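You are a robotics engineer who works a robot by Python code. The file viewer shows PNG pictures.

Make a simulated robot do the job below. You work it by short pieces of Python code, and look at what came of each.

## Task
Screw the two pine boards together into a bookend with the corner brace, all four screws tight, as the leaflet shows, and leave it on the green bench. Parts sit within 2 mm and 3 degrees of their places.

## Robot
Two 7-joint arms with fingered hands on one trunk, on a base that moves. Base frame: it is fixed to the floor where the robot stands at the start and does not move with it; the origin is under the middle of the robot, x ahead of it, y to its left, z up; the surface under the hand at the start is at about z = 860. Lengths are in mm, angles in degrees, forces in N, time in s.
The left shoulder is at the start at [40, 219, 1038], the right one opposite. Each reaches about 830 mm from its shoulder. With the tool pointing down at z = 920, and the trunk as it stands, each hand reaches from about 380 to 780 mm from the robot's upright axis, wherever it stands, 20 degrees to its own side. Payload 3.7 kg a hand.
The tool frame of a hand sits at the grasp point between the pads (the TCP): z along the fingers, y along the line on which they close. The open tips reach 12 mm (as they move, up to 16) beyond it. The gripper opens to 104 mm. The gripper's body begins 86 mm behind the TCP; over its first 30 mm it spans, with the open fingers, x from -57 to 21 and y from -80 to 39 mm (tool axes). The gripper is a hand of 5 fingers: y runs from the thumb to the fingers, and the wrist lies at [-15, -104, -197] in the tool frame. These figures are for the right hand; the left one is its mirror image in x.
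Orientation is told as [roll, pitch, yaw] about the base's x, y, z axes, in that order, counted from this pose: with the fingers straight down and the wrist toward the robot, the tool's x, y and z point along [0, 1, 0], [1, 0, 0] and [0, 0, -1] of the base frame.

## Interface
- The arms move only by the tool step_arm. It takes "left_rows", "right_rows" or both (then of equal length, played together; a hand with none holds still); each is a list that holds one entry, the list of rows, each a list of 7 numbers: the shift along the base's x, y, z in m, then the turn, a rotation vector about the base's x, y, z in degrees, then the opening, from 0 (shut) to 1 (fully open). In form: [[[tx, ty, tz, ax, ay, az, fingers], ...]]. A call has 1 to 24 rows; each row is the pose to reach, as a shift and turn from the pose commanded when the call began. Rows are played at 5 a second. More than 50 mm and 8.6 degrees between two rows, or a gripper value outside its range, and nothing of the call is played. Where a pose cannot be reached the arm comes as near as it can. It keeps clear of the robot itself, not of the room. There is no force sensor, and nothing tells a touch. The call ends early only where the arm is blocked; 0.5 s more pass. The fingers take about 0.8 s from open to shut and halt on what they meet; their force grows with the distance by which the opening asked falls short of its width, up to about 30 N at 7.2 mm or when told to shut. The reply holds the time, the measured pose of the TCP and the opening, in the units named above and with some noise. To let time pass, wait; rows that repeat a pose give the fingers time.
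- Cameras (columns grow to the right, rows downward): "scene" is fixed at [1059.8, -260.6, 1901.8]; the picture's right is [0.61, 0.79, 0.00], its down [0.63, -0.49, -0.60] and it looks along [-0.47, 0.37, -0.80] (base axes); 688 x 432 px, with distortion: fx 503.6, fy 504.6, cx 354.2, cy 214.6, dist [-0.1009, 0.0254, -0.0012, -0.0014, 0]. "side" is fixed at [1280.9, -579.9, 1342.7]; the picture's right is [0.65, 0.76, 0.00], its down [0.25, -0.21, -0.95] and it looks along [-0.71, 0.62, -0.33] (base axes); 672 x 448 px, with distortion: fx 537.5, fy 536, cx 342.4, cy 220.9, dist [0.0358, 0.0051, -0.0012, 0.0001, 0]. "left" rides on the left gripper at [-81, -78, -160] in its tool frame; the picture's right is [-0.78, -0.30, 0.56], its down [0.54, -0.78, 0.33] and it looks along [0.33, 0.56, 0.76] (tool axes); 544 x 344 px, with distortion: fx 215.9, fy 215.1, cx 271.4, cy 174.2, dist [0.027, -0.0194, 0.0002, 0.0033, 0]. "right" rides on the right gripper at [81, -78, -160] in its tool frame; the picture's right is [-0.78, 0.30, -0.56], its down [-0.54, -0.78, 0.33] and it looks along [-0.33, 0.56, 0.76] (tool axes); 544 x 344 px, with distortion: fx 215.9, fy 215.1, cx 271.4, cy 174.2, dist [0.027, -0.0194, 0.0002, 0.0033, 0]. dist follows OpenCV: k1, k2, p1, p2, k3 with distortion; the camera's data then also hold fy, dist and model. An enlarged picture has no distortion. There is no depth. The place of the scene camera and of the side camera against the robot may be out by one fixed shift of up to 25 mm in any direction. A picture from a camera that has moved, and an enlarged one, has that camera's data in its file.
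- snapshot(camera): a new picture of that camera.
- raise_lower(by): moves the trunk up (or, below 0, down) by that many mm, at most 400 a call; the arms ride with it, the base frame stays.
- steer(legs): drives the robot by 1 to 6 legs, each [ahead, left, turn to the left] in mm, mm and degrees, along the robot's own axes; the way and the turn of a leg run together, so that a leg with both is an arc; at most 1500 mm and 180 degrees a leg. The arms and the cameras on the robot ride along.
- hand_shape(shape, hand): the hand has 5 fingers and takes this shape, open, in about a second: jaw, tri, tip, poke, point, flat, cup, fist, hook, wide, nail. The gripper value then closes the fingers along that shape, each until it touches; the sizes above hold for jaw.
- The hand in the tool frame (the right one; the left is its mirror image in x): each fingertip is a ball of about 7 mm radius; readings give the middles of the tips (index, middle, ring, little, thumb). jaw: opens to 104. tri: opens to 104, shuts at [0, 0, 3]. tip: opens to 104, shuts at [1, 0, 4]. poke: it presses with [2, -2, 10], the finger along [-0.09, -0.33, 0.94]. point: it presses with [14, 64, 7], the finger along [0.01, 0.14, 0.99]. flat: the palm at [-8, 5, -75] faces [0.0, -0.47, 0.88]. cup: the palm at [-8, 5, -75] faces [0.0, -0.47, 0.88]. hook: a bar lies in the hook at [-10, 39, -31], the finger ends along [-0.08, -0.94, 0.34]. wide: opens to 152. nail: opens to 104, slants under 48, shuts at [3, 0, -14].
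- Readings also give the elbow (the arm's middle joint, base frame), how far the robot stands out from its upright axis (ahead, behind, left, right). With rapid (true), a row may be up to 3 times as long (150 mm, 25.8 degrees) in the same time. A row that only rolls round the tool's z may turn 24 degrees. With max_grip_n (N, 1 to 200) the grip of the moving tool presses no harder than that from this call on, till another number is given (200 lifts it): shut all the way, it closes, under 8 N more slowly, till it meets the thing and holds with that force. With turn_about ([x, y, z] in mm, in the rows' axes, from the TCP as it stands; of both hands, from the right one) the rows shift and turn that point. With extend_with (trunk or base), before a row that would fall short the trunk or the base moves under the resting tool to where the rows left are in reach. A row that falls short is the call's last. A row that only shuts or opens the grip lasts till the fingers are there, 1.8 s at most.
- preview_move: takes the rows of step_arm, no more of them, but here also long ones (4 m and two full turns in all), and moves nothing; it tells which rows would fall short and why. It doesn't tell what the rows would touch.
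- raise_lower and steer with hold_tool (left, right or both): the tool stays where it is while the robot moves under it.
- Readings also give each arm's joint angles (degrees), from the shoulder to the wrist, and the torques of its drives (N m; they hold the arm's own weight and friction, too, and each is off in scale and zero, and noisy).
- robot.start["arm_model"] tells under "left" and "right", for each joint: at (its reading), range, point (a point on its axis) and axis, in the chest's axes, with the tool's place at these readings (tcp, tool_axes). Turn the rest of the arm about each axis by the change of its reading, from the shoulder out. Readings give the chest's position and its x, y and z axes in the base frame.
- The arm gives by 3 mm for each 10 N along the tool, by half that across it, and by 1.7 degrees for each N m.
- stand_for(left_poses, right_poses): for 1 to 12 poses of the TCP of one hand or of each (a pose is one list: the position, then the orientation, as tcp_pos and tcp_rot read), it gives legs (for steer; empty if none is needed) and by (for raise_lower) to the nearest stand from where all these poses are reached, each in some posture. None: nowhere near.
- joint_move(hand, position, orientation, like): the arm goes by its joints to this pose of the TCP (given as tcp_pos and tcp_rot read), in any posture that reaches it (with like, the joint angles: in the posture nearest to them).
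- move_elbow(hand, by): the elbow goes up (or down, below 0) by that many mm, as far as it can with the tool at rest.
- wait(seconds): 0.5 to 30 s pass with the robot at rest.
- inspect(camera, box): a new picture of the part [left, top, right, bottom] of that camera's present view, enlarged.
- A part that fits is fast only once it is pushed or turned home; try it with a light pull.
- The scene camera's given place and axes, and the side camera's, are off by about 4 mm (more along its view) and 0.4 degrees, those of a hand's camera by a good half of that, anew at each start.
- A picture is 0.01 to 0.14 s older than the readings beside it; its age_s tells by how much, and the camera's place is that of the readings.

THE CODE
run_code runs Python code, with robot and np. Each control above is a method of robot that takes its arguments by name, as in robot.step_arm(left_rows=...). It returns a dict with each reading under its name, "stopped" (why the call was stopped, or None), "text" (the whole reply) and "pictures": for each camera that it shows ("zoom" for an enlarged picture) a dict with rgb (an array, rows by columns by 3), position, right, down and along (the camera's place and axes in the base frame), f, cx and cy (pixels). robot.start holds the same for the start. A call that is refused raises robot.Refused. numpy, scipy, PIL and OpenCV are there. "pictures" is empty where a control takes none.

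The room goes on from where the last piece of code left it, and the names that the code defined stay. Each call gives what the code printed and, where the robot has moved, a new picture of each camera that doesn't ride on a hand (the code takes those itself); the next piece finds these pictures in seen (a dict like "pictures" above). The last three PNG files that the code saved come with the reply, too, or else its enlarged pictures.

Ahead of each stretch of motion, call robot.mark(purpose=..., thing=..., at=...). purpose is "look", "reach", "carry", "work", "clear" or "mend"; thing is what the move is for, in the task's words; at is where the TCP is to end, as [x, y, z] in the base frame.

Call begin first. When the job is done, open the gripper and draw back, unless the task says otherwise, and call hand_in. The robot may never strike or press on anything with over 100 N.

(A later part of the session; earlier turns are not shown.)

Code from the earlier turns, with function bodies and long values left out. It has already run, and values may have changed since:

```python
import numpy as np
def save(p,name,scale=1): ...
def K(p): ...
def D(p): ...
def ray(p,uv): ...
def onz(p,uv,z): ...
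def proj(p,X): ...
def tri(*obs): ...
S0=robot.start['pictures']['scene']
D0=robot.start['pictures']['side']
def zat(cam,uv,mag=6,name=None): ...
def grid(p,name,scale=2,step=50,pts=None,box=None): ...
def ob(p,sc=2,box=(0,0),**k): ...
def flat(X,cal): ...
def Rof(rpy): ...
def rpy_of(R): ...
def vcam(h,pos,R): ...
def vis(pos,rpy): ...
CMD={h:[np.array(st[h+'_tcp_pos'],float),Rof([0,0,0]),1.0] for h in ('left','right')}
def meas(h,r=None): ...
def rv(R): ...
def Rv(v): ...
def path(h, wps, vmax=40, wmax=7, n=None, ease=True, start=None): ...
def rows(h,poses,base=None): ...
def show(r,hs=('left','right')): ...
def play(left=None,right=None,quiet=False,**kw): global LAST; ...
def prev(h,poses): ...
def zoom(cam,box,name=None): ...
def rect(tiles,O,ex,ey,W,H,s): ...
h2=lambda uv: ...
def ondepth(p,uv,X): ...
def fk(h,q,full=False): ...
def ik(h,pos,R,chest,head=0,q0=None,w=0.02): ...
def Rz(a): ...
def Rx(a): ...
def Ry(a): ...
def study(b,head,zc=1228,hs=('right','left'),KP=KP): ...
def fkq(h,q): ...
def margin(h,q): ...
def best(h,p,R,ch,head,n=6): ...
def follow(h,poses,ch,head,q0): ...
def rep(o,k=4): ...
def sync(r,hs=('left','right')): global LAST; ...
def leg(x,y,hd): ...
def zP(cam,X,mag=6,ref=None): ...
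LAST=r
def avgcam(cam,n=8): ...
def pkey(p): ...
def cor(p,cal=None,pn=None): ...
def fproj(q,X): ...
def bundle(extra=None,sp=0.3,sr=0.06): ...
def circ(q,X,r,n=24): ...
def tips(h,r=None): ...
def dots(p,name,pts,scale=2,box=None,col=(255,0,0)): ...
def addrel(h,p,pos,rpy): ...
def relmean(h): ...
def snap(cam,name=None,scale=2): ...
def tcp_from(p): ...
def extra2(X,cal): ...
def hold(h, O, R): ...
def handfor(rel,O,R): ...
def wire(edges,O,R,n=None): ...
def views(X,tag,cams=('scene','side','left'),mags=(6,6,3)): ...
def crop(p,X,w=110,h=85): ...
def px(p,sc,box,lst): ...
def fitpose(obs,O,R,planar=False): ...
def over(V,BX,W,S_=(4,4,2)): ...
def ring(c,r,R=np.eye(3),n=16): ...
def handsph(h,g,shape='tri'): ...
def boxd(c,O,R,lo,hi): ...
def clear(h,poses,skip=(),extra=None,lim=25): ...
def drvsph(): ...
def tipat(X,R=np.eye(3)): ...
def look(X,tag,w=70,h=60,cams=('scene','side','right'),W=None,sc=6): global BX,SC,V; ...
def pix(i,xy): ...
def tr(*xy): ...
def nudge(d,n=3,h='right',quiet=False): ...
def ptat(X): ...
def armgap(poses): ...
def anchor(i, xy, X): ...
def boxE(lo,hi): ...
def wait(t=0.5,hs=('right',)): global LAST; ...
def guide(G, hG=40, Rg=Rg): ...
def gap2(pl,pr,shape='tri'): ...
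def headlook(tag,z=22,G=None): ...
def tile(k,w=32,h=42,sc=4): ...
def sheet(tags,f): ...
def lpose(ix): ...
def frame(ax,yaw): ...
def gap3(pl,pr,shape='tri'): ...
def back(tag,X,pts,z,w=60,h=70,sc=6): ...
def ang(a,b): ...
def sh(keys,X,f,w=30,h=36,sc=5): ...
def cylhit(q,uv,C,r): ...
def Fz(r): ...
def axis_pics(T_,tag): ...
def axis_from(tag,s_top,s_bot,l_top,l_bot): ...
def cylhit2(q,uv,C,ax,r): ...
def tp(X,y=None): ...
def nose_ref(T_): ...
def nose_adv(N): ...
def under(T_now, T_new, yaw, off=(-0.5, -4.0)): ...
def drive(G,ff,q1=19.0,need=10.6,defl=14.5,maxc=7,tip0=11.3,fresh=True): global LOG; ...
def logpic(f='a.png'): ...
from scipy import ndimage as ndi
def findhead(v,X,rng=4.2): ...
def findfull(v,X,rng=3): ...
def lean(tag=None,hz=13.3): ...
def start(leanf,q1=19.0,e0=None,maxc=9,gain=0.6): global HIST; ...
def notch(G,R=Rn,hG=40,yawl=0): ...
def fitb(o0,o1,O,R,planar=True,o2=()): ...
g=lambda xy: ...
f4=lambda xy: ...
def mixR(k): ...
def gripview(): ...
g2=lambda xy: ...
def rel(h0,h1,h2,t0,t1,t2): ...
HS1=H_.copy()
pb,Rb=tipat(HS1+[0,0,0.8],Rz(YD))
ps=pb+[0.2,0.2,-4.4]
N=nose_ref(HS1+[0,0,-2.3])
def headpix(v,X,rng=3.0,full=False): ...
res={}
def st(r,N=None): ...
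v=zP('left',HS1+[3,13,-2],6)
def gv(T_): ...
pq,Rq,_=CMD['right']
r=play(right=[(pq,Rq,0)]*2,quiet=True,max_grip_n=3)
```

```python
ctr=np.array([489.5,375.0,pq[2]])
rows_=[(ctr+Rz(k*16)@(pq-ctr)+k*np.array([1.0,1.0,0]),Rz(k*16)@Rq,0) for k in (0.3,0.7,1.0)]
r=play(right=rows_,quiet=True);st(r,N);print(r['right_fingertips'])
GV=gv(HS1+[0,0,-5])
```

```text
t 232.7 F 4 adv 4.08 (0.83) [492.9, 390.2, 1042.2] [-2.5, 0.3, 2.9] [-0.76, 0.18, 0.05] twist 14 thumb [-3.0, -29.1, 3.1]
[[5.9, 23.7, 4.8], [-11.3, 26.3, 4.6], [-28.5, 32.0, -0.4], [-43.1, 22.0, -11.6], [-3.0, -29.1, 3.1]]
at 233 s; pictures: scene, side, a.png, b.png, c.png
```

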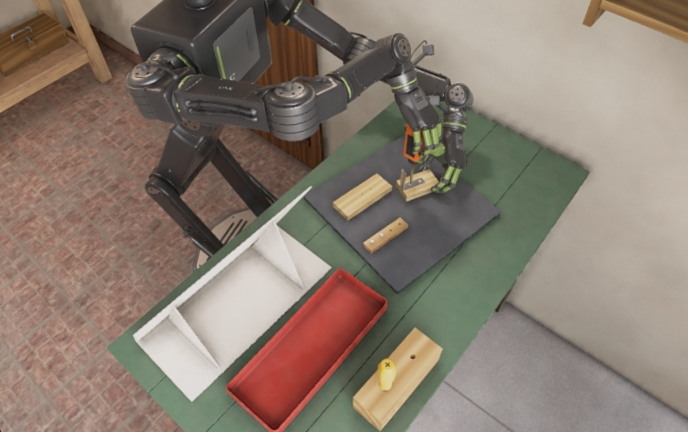

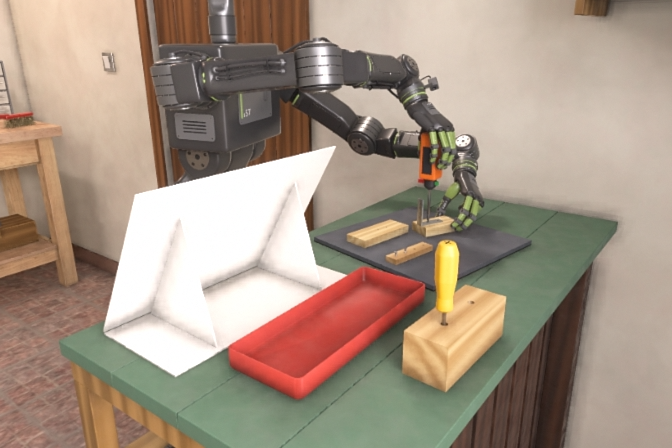

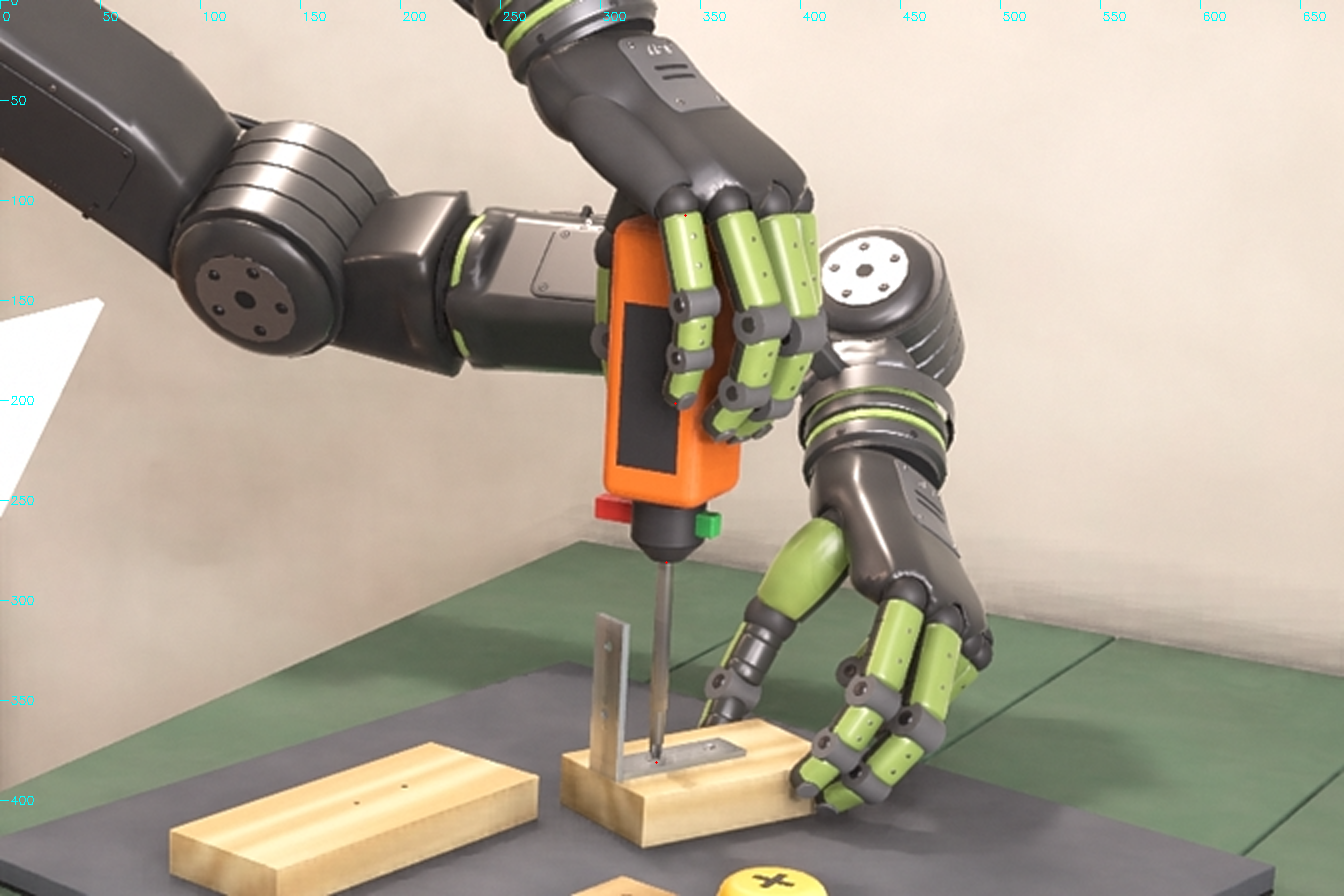

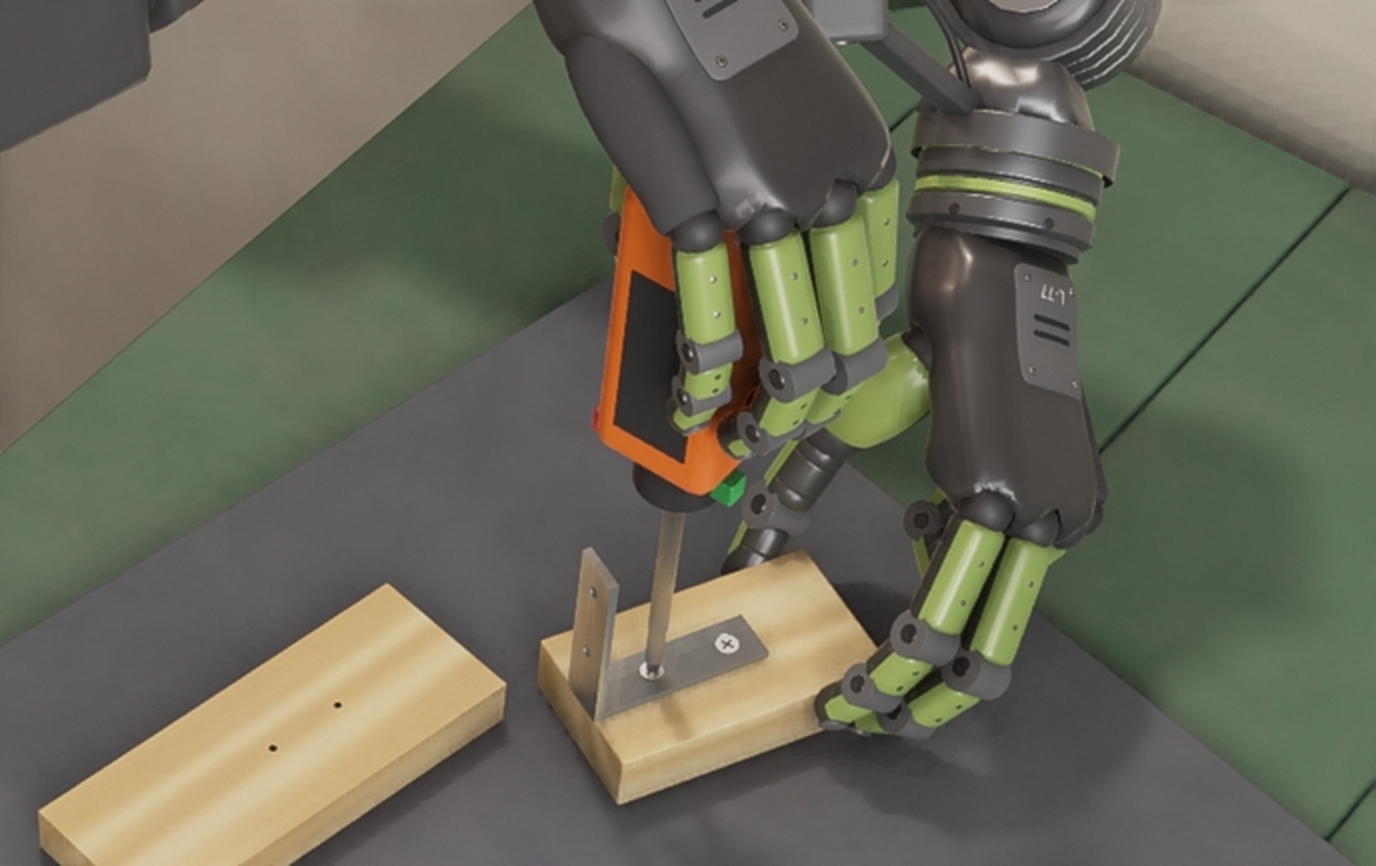

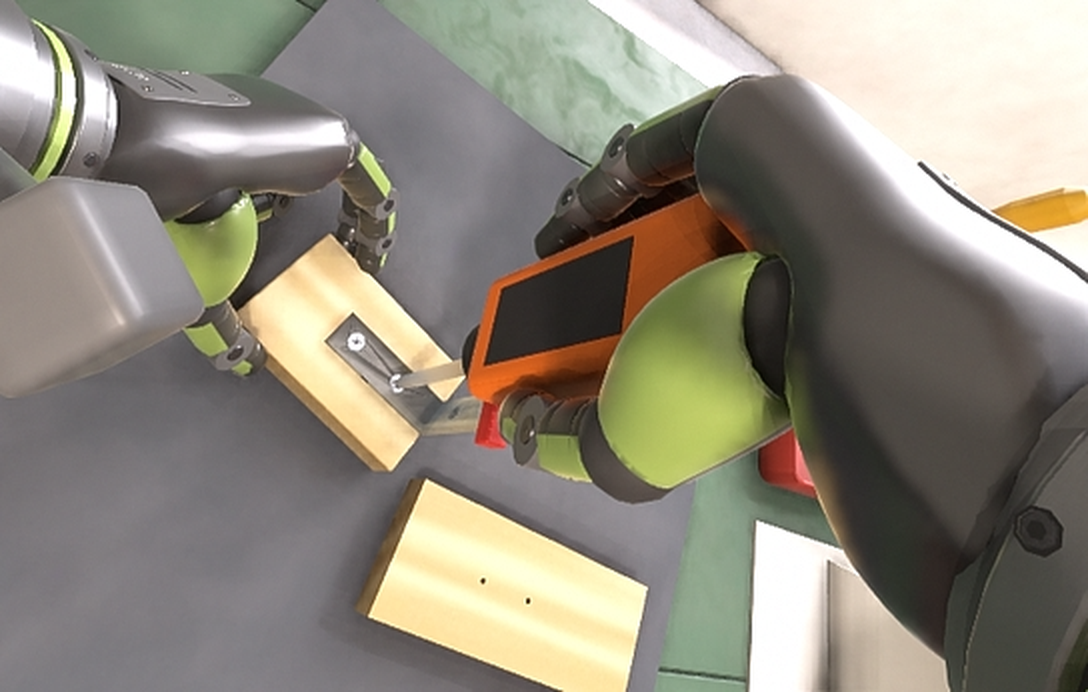

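```python
pq,Rq,_=CMD['right']
r=play(right=[(pq,Rq,0)]*2,quiet=True,max_grip_n=200);st(r,N);print(r['right_fingertips'])
look(HS1+[3,13,-2],'s1h',w=70,h=45,cams=('scene','side','left'))
v=zP('left',HS1+[3,13,-2],6);save(v,'c.png',2)
GV=[zP('side',HS1+[0,0,125],3,D0),zP('scene',HS1+[0,0,105],4,S0)];save(GV[0],'a.png',2);save(GV[1],'b.png',2);save(v,'c.png',2)
```

```text
t 233.6 F 4 adv 3.81 (0.80) [492.4, 390.0, 1042.4] [-2.4, 0.3, 2.7] [-0.6, 0.15, -0.18] twist 18 thumb [-12.6, -28.2, 1.5]
[[7.0, 20.3, 2.3], [-10.2, 25.7, 4.0], [-26.6, 31.2, -0.5], [-42.7, 20.8, -11.9], [-12.6, -28.2, 1.5]]
at 234 s; pictures: scene, side, a.png, b.png, c.png
```

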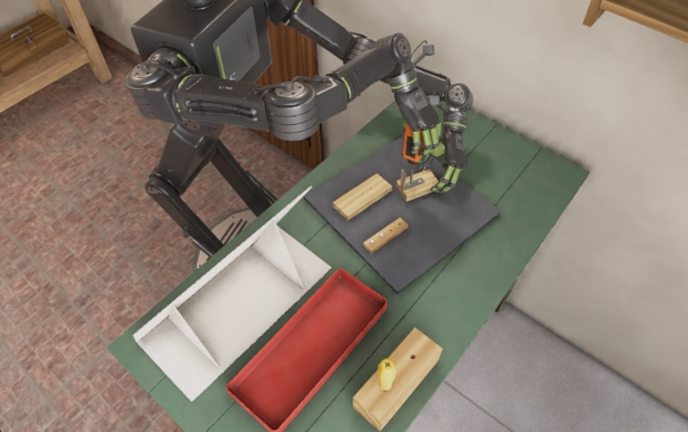

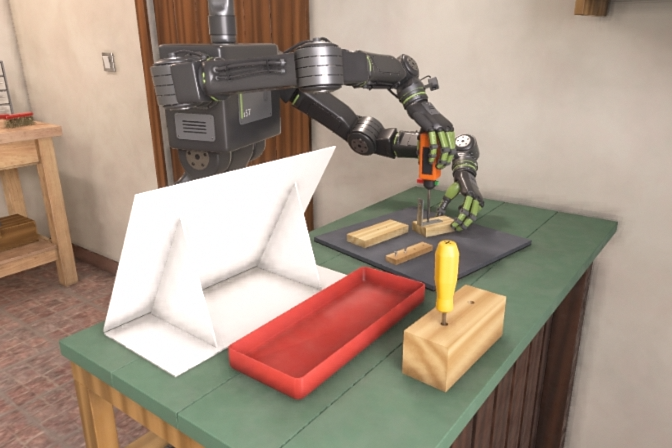

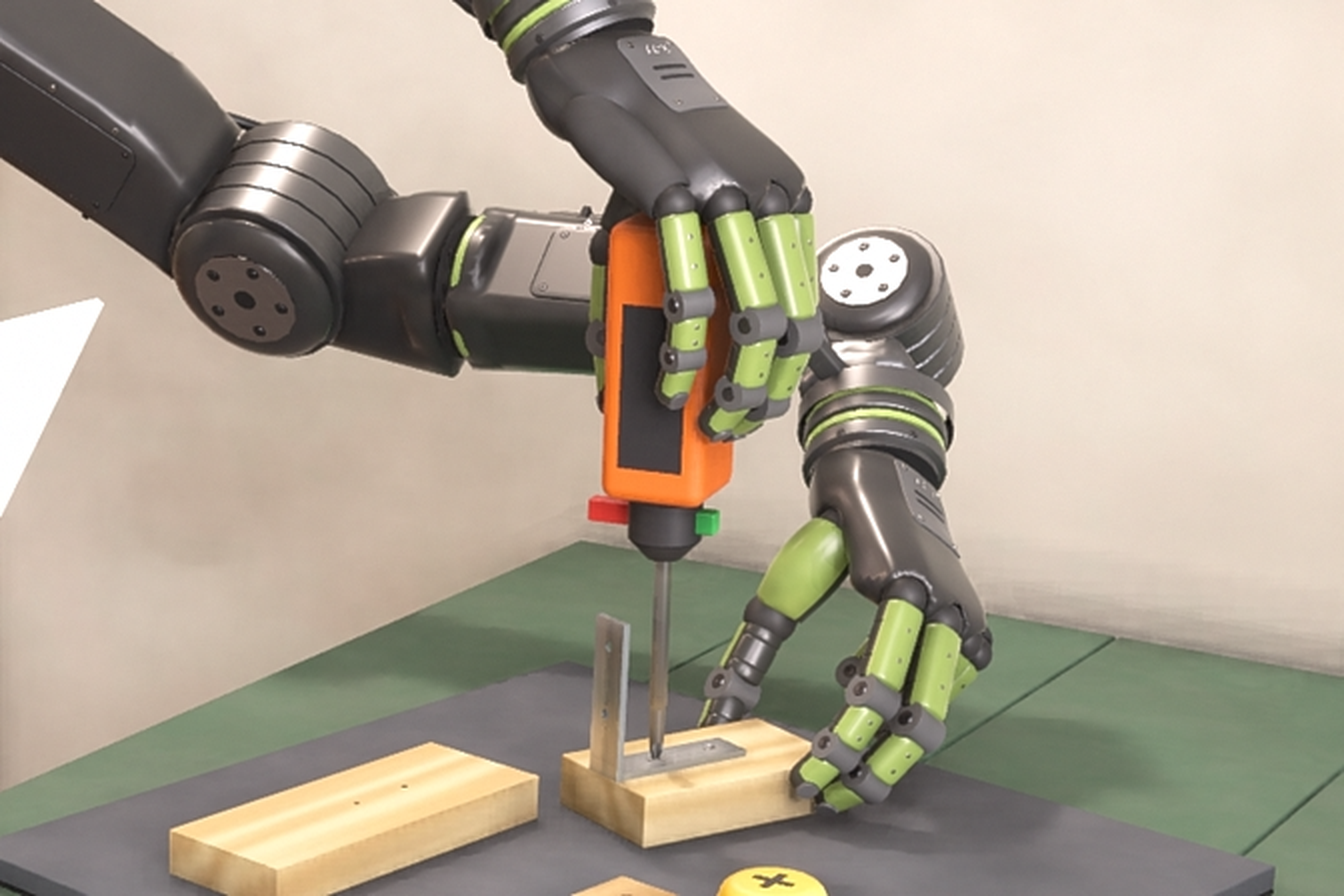

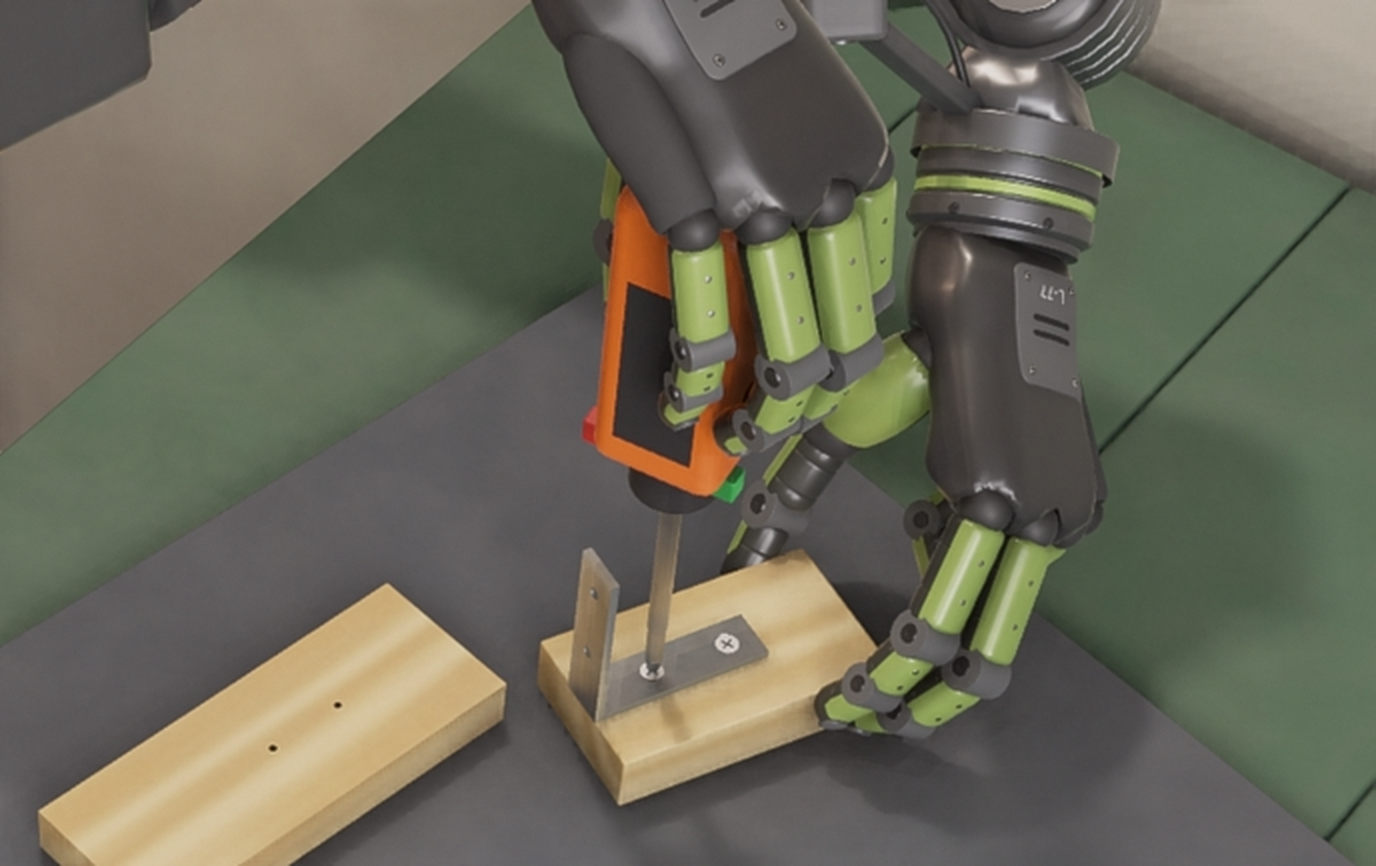

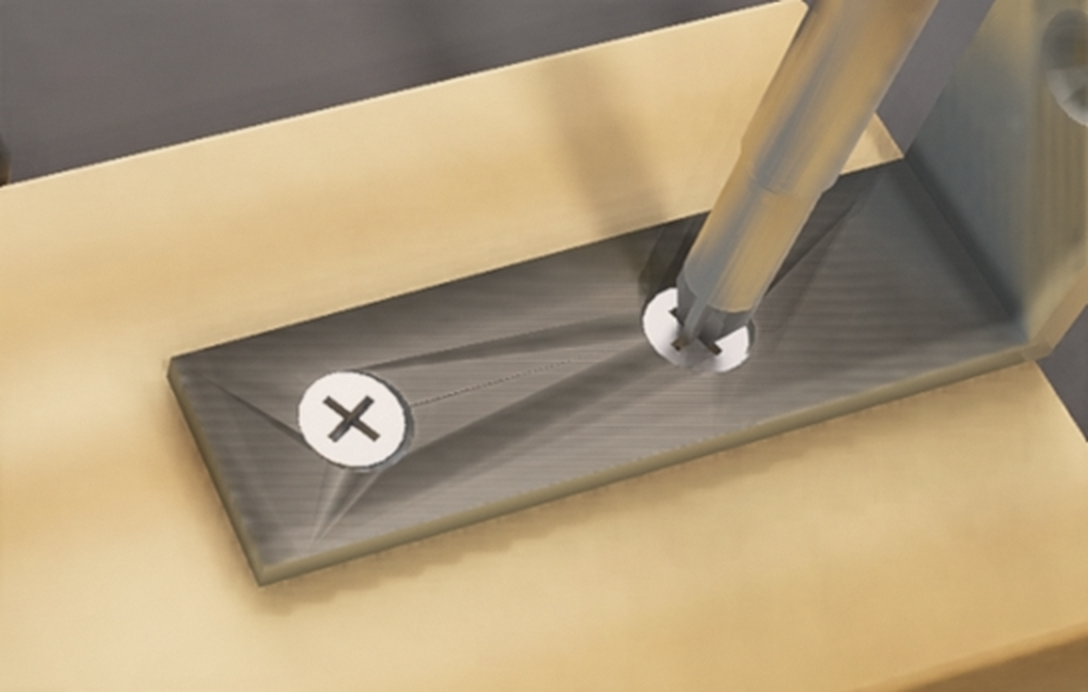

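```python
pq,Rq,_=CMD['right'];D12=np.array([6.67,27.2,0])
robot.mark(purpose='work',thing='go over the second screw again',at=[float(v) for v in pq+D12])
rows_=[(pq+[0,0,5],Rq,0),(pq+D12*0.2+[0,0,9.5],Rq,0),(pq+D12*0.85+[0,0,9],Rq,0),(pq+D12+[0,0,6],Rq,0)]
gap2([CMD['left']],rows_)
r=play(right=rows_,quiet=True);st(r)
HS2=res['h2'][0]
look(HS2+[0,0,3],'s2b',w=60,h=60,cams=('scene','side','left'))
```

```text
gap (np.float64(28.4), 3, (np.int64(9), np.int64(25)))
t 234.7 F -0 [498.7, 417.2, 1046.6] [-2.5, 0.4, 3.3] [-1.13, 0.24, 0.01] twist 23 thumb [-17.1, -27.7, 1.2]
at 235 s; pictures: scene, side, a.png, b.png, c.png
```

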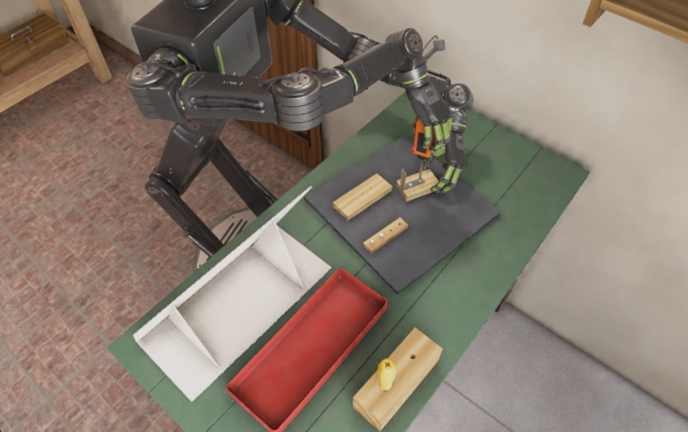

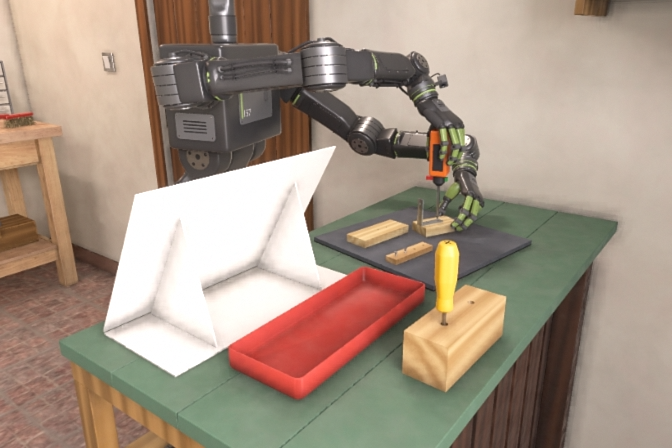

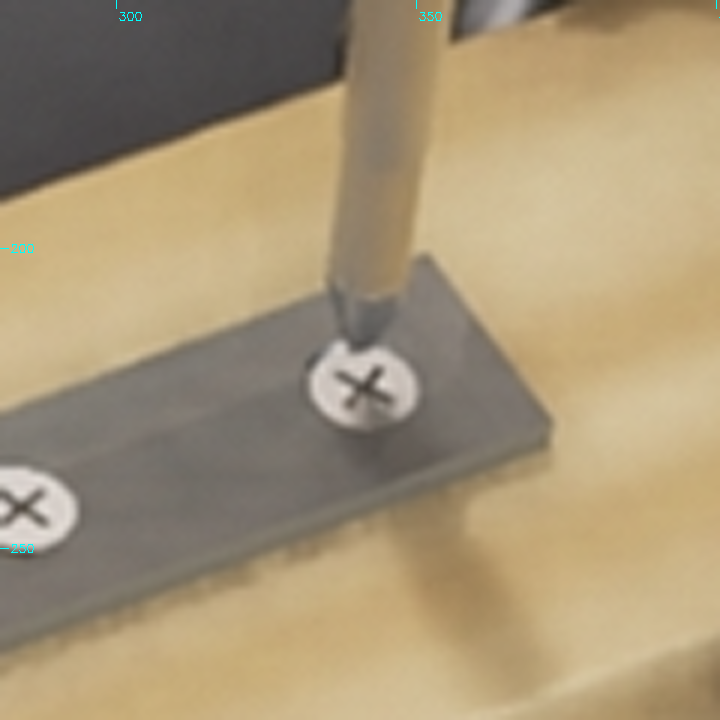

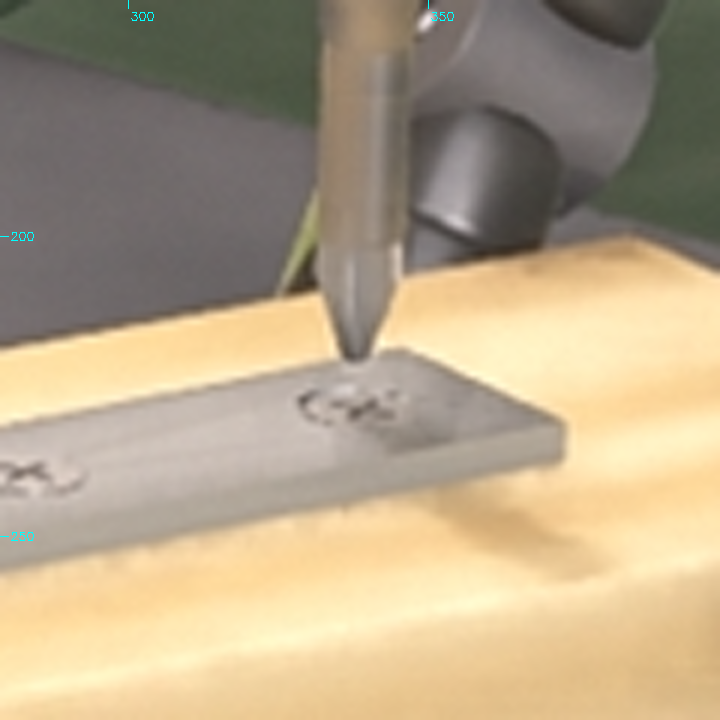

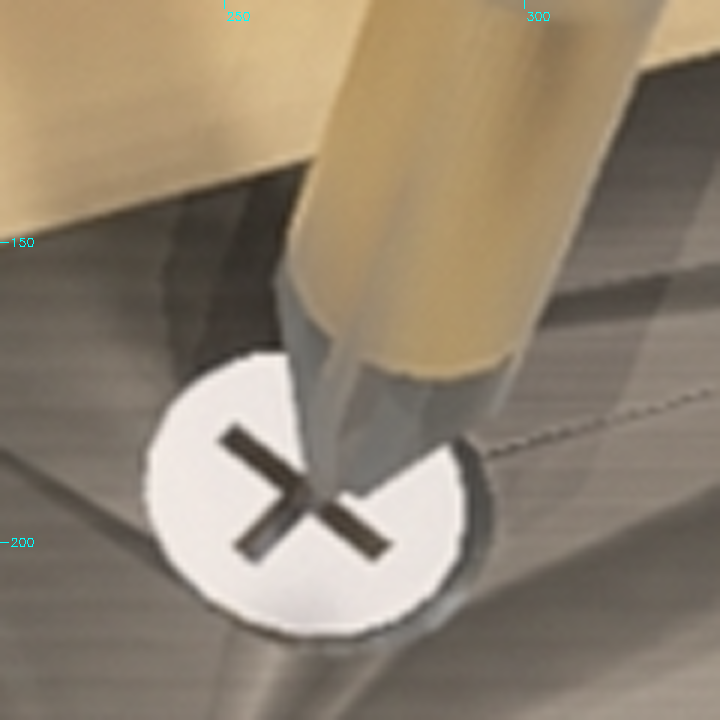

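```python
H_,T_=rel((364,387),(352,406),(306,493),(357,350),(354,361),(338,492))
pq,Rq,_=CMD['right'];d_=H_-T_
ps=pq+np.r_[d_[:2],d_[2]-3.0]
r=play(right=[(pq+np.r_[d_[:2],d_[2]*0.6],Rq,0),(ps,Rq,0)],quiet=True);st(r)
look(HS2+[0,0,3],'s2c',w=60,h=60,cams=('scene','side','left'))
```

```text
head [497.36 406.16 896.79] [0.4, 0.6, 0.5] tip [496.16 406.76 899.48] [0.4, 0.5, 0.2] d [-1.2   0.6   2.69]
t 235.5 F 1 [500.0, 416.8, 1042.0] [-2.3, 0.4, 3.2] [-1.07, 0.21, -0.05] twist 23 thumb [-17.1, -27.7, 1.2]
at 235 s; pictures: scene, side, a.png, b.png, c.png
```

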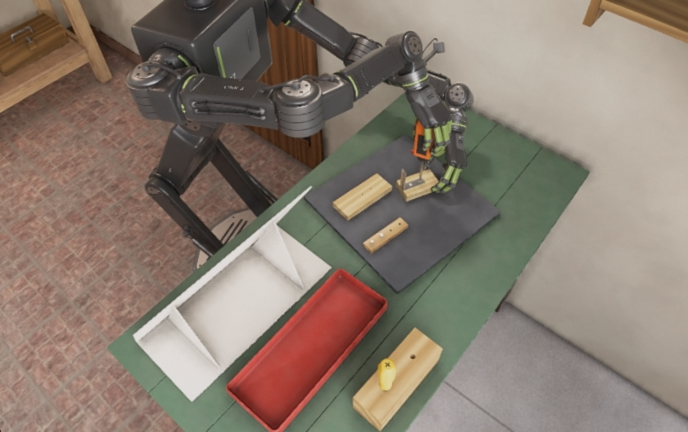

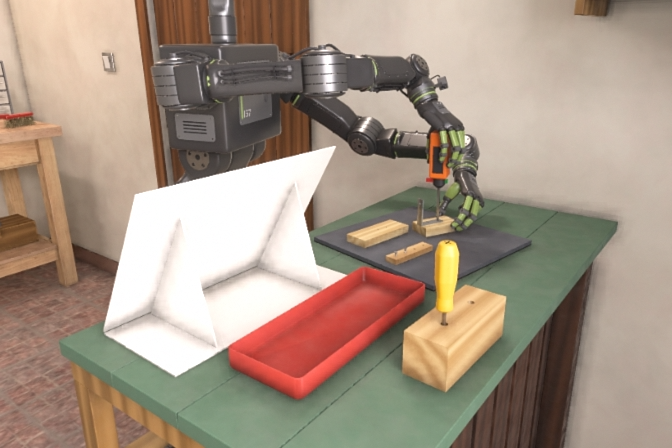

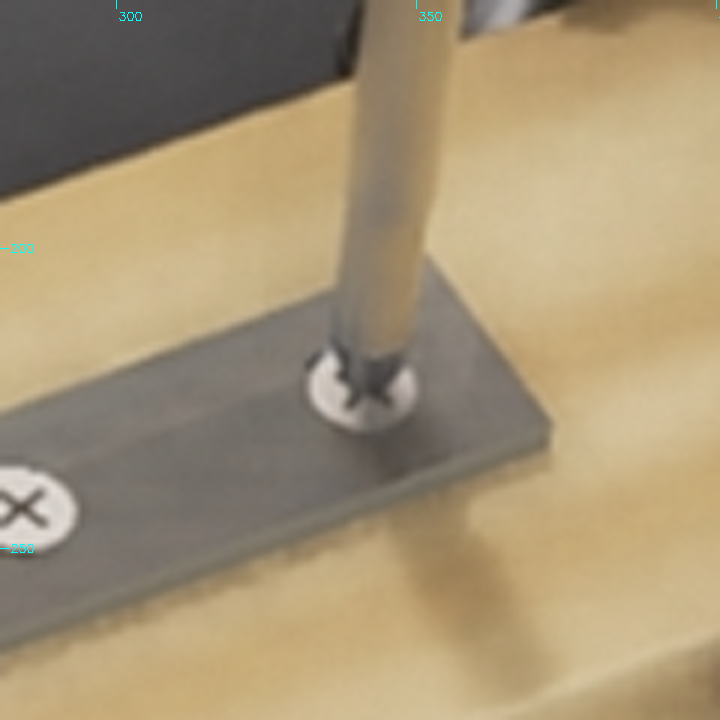

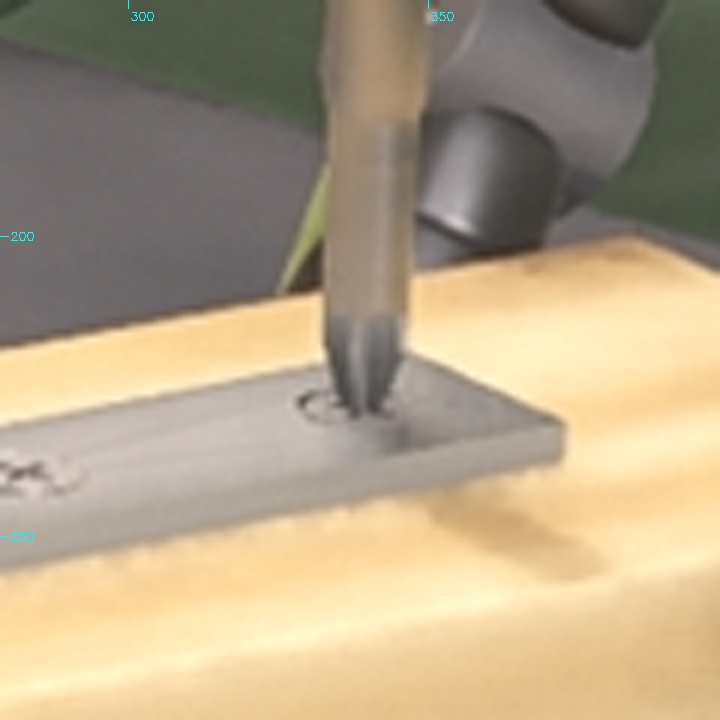

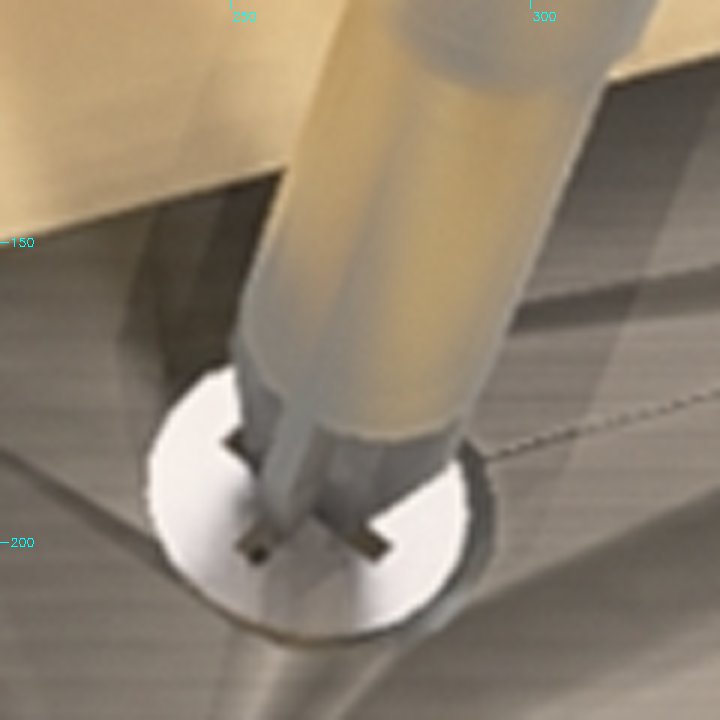

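```python
N=nose_ref(HS2+[0,0,-2.3]);Rb=Rq
r=play(right=[(ps+[0,0,-z],Rb,0) for z in (7,14,17.5,18)],quiet=True);st(r,N);print(r['right_fingertips'])
look(HS2+[0,0,3],'s2d',w=60,h=60,cams=('scene','side','left'))
```

```text
t 236.3 F 31 adv 1.61 (0.96) [501.0, 416.5, 1038.1] [-2.9, -0.2, 4.1] [1.63, -0.54, 0.74] twist 29 thumb [-21.7, -30.0, -1.0]
[[6.1, 12.1, 0.9], [-9.6, 22.4, 1.8], [-26.6, 31.2, -0.5], [-42.7, 20.8, -11.9], [-21.7, -30.0, -1.0]]
at 236 s; pictures: scene, side, a.png, b.png, c.png
```

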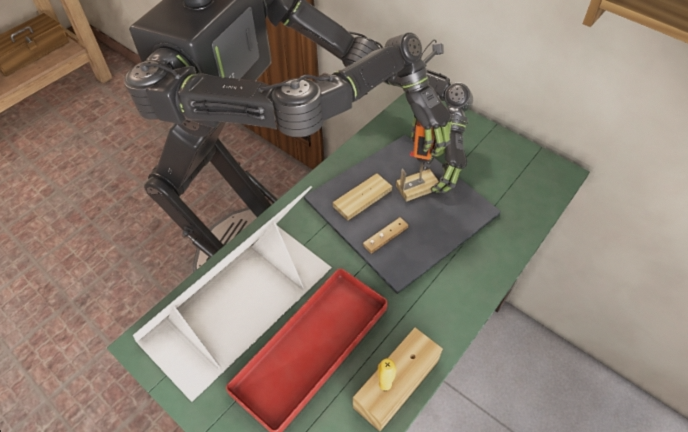

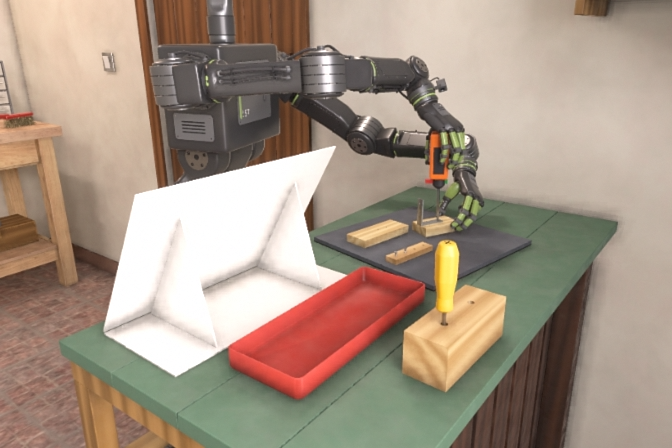

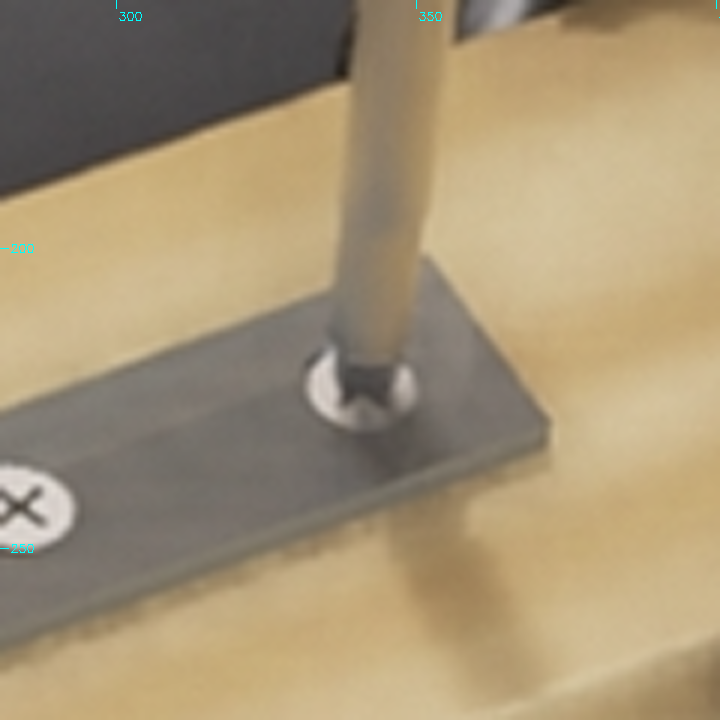

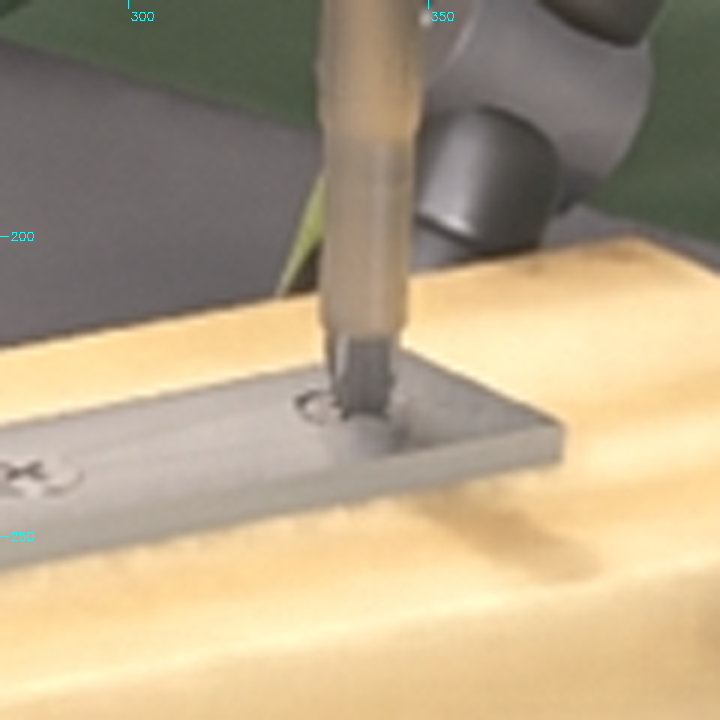

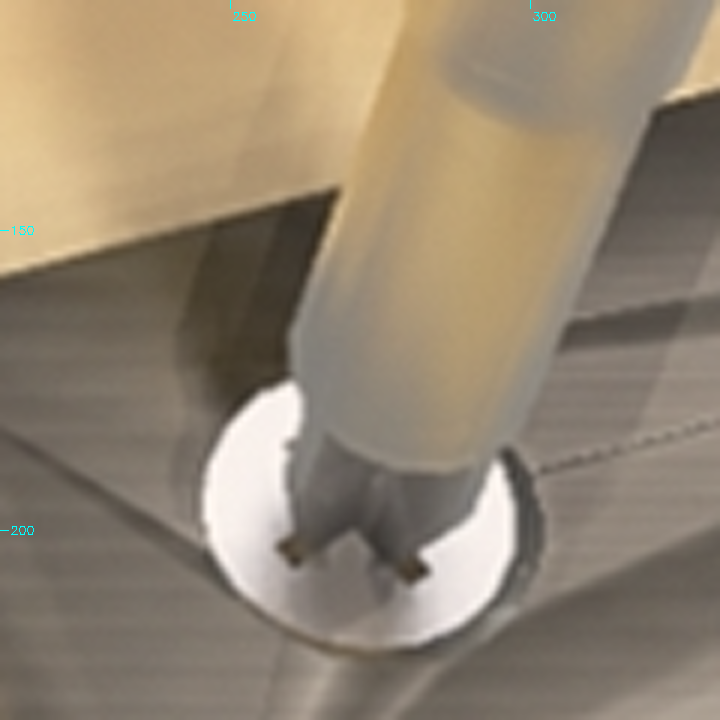

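```python
r=play(right=[(ps+[0,0,-z],Rb,0) for z in (20.5,20.5)],quiet=True);st(r,N);print(r['right_fingertips'])
look(HS2+[0,0,3],'s2e',w=60,h=60,cams=('scene','side','left'))
```

```text
t 237.1 F 35 adv 1.76 (0.96) [501.4, 417.0, 1037.8] [-3.0, -0.1, 4.5] [1.74, -0.57, 0.9] twist 28 thumb [-21.7, -30.0, -1.0]
[[4.2, 12.8, 1.7], [-9.6, 22.4, 1.8], [-26.6, 31.2, -0.5], [-42.7, 20.8, -11.9], [-21.7, -30.0, -1.0]]
at 237 s; pictures: scene, side, a.png, b.png, c.png
```

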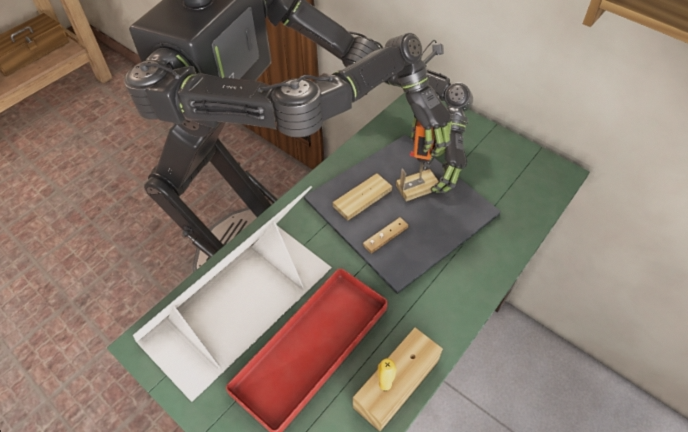

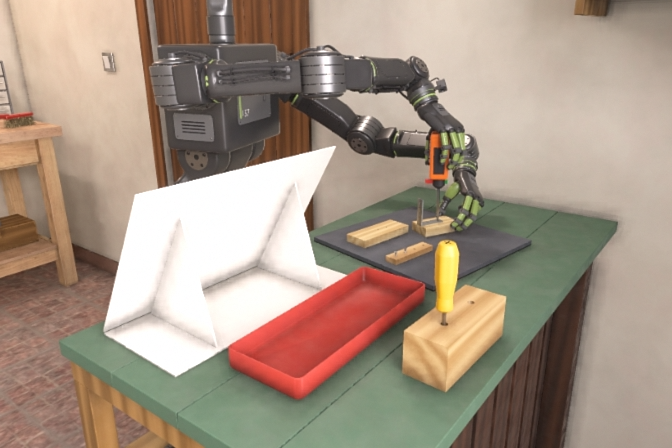

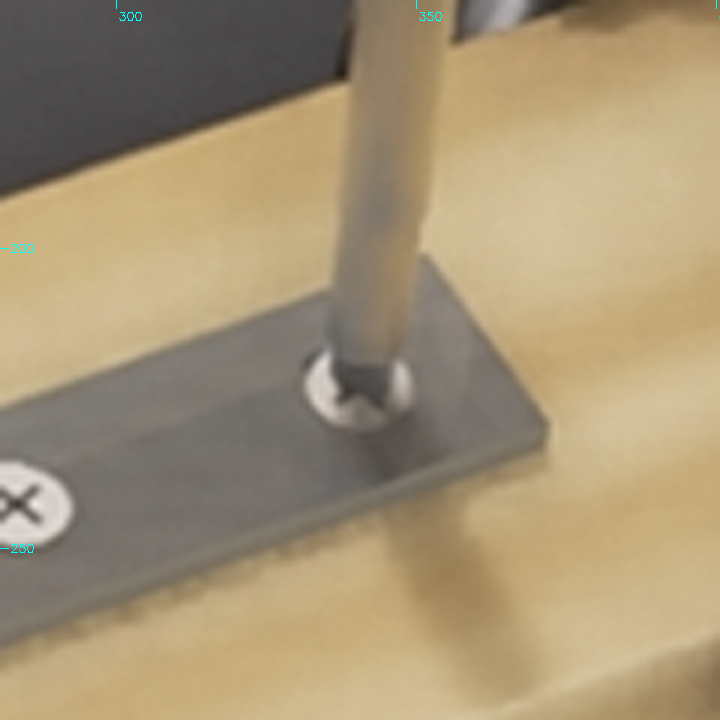

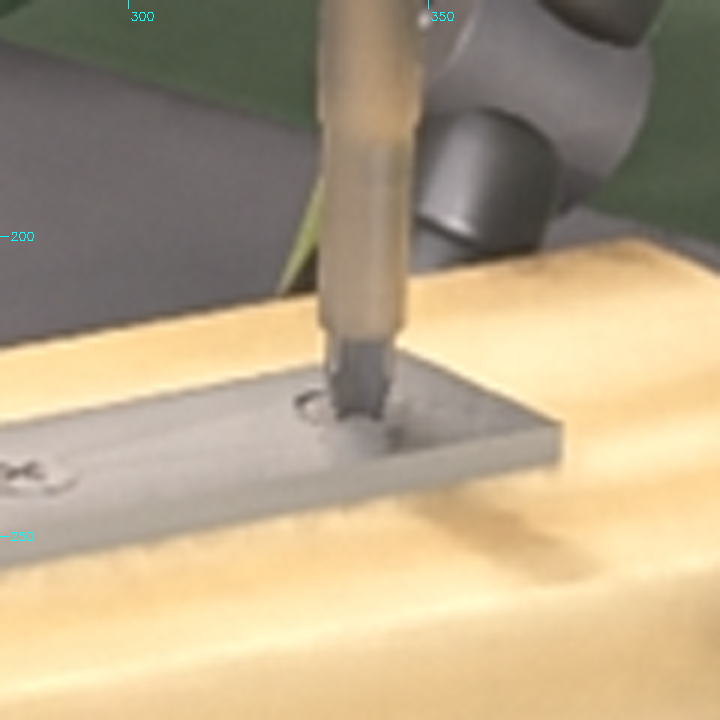

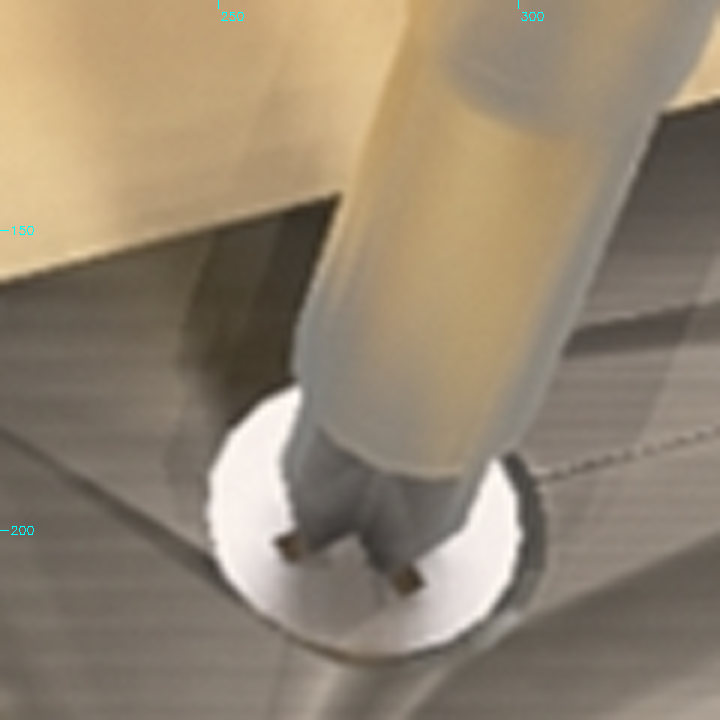

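```python
print(LAST['right_joint torques'],LAST['right_joint angles'],LAST['chest position'])
def jac(r,tipw):
    q=np.array(r['right_joint angles']);Rh=np.array(r['chest axes']).T;ch_=np.array(r['chest position'])
    p0,R0=fk('right',q);J=np.zeros((7,6));loc=R0.T@(Rh.T@(tipw-ch_)-p0)
    for i in range(7):
        dq=np.zeros(7);dq[i]=0.01;p1_,R1_=fk('right',q+dq)
        J[i,:3]=Rh@((p1_+R1_@loc)-(p0+R0@loc))/1000/np.radians(0.01);J[i,3:]=Rh@rv(R1_@R0.T)/0.01
    return J
J=jac(LAST,HS2+[0,0,-2]);print(np.round(J,3))
```

```text
[2.38, -0.26, -1.11, -0.49, 1.74, -0.57, 0.9] [94.5, -4.0, -94.7, 66.9, -120.6, 92.9, -86.2] [28.9, 97.6, 1225.8]
[[ 0.29  0.16  0.52  0.48 -0.88 -0.  ]
 [ 0.47 -0.3   0.02  0.07  0.04 -1.  ]
 [-0.22  0.3   0.23  0.84  0.54  0.08]
 [-0.3   0.03 -0.04 -0.11  0.03  0.99]
 [-0.34 -0.06 -0.1  -0.16  0.99 -0.05]
 [ 0.06 -0.33  0.01 -0.79 -0.16 -0.6 ]
 [-0.    0.13  0.    0.6   0.01 -0.8 ]]
at 237 s; pictures: none, as the robot has not moved
```

```python
def crossang(X,tag=None):
    v=zP('left',X,6);e,s,u,Jm=findhead(v,X,2.5);q=cor(v)
    gr=ndi.gaussian_filter(v['rgb'].astype(float).mean(axis=2),0.6)
    th=np.radians(np.arange(0,360,1.0));val=0
    for rr in (2.0,2.2,2.4):
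        pts=u+np.c_[np.cos(th),np.sin(th)]*rr@Jm.T;val=val+ndi.map_coordinates(gr,[pts[:,1],pts[:,0]],order=1)/3
    return v,u,val
r=play(right=[(ps+[0,0,-z],Rb,0) for z in (23.5,23.5)],quiet=True);st(r,N);print(r['right_fingertips'],r['right_joint torques'])
look(HS2+[0,0,3],'s2f',w=60,h=60,cams=('scene','side','left'))
```

```text
t 237.6 F 41 adv 1.85 (0.97) [501.9, 416.8, 1037.3] [-3.1, -0.1, 4.7] [2.2, -0.73, 0.84] twist 29 thumb [-21.7, -30.0, -1.0]
[[4.7, 12.0, 1.3], [-9.6, 22.4, 1.8], [-26.6, 31.2, -0.5], [-42.7, 20.8, -11.9], [-21.7, -30.0, -1.0]] [-0.25, -0.31, -2.49, -0.4, 2.2, -0.73, 0.84]
at 238 s; pictures: scene, side, a.png, b.png, c.png
```

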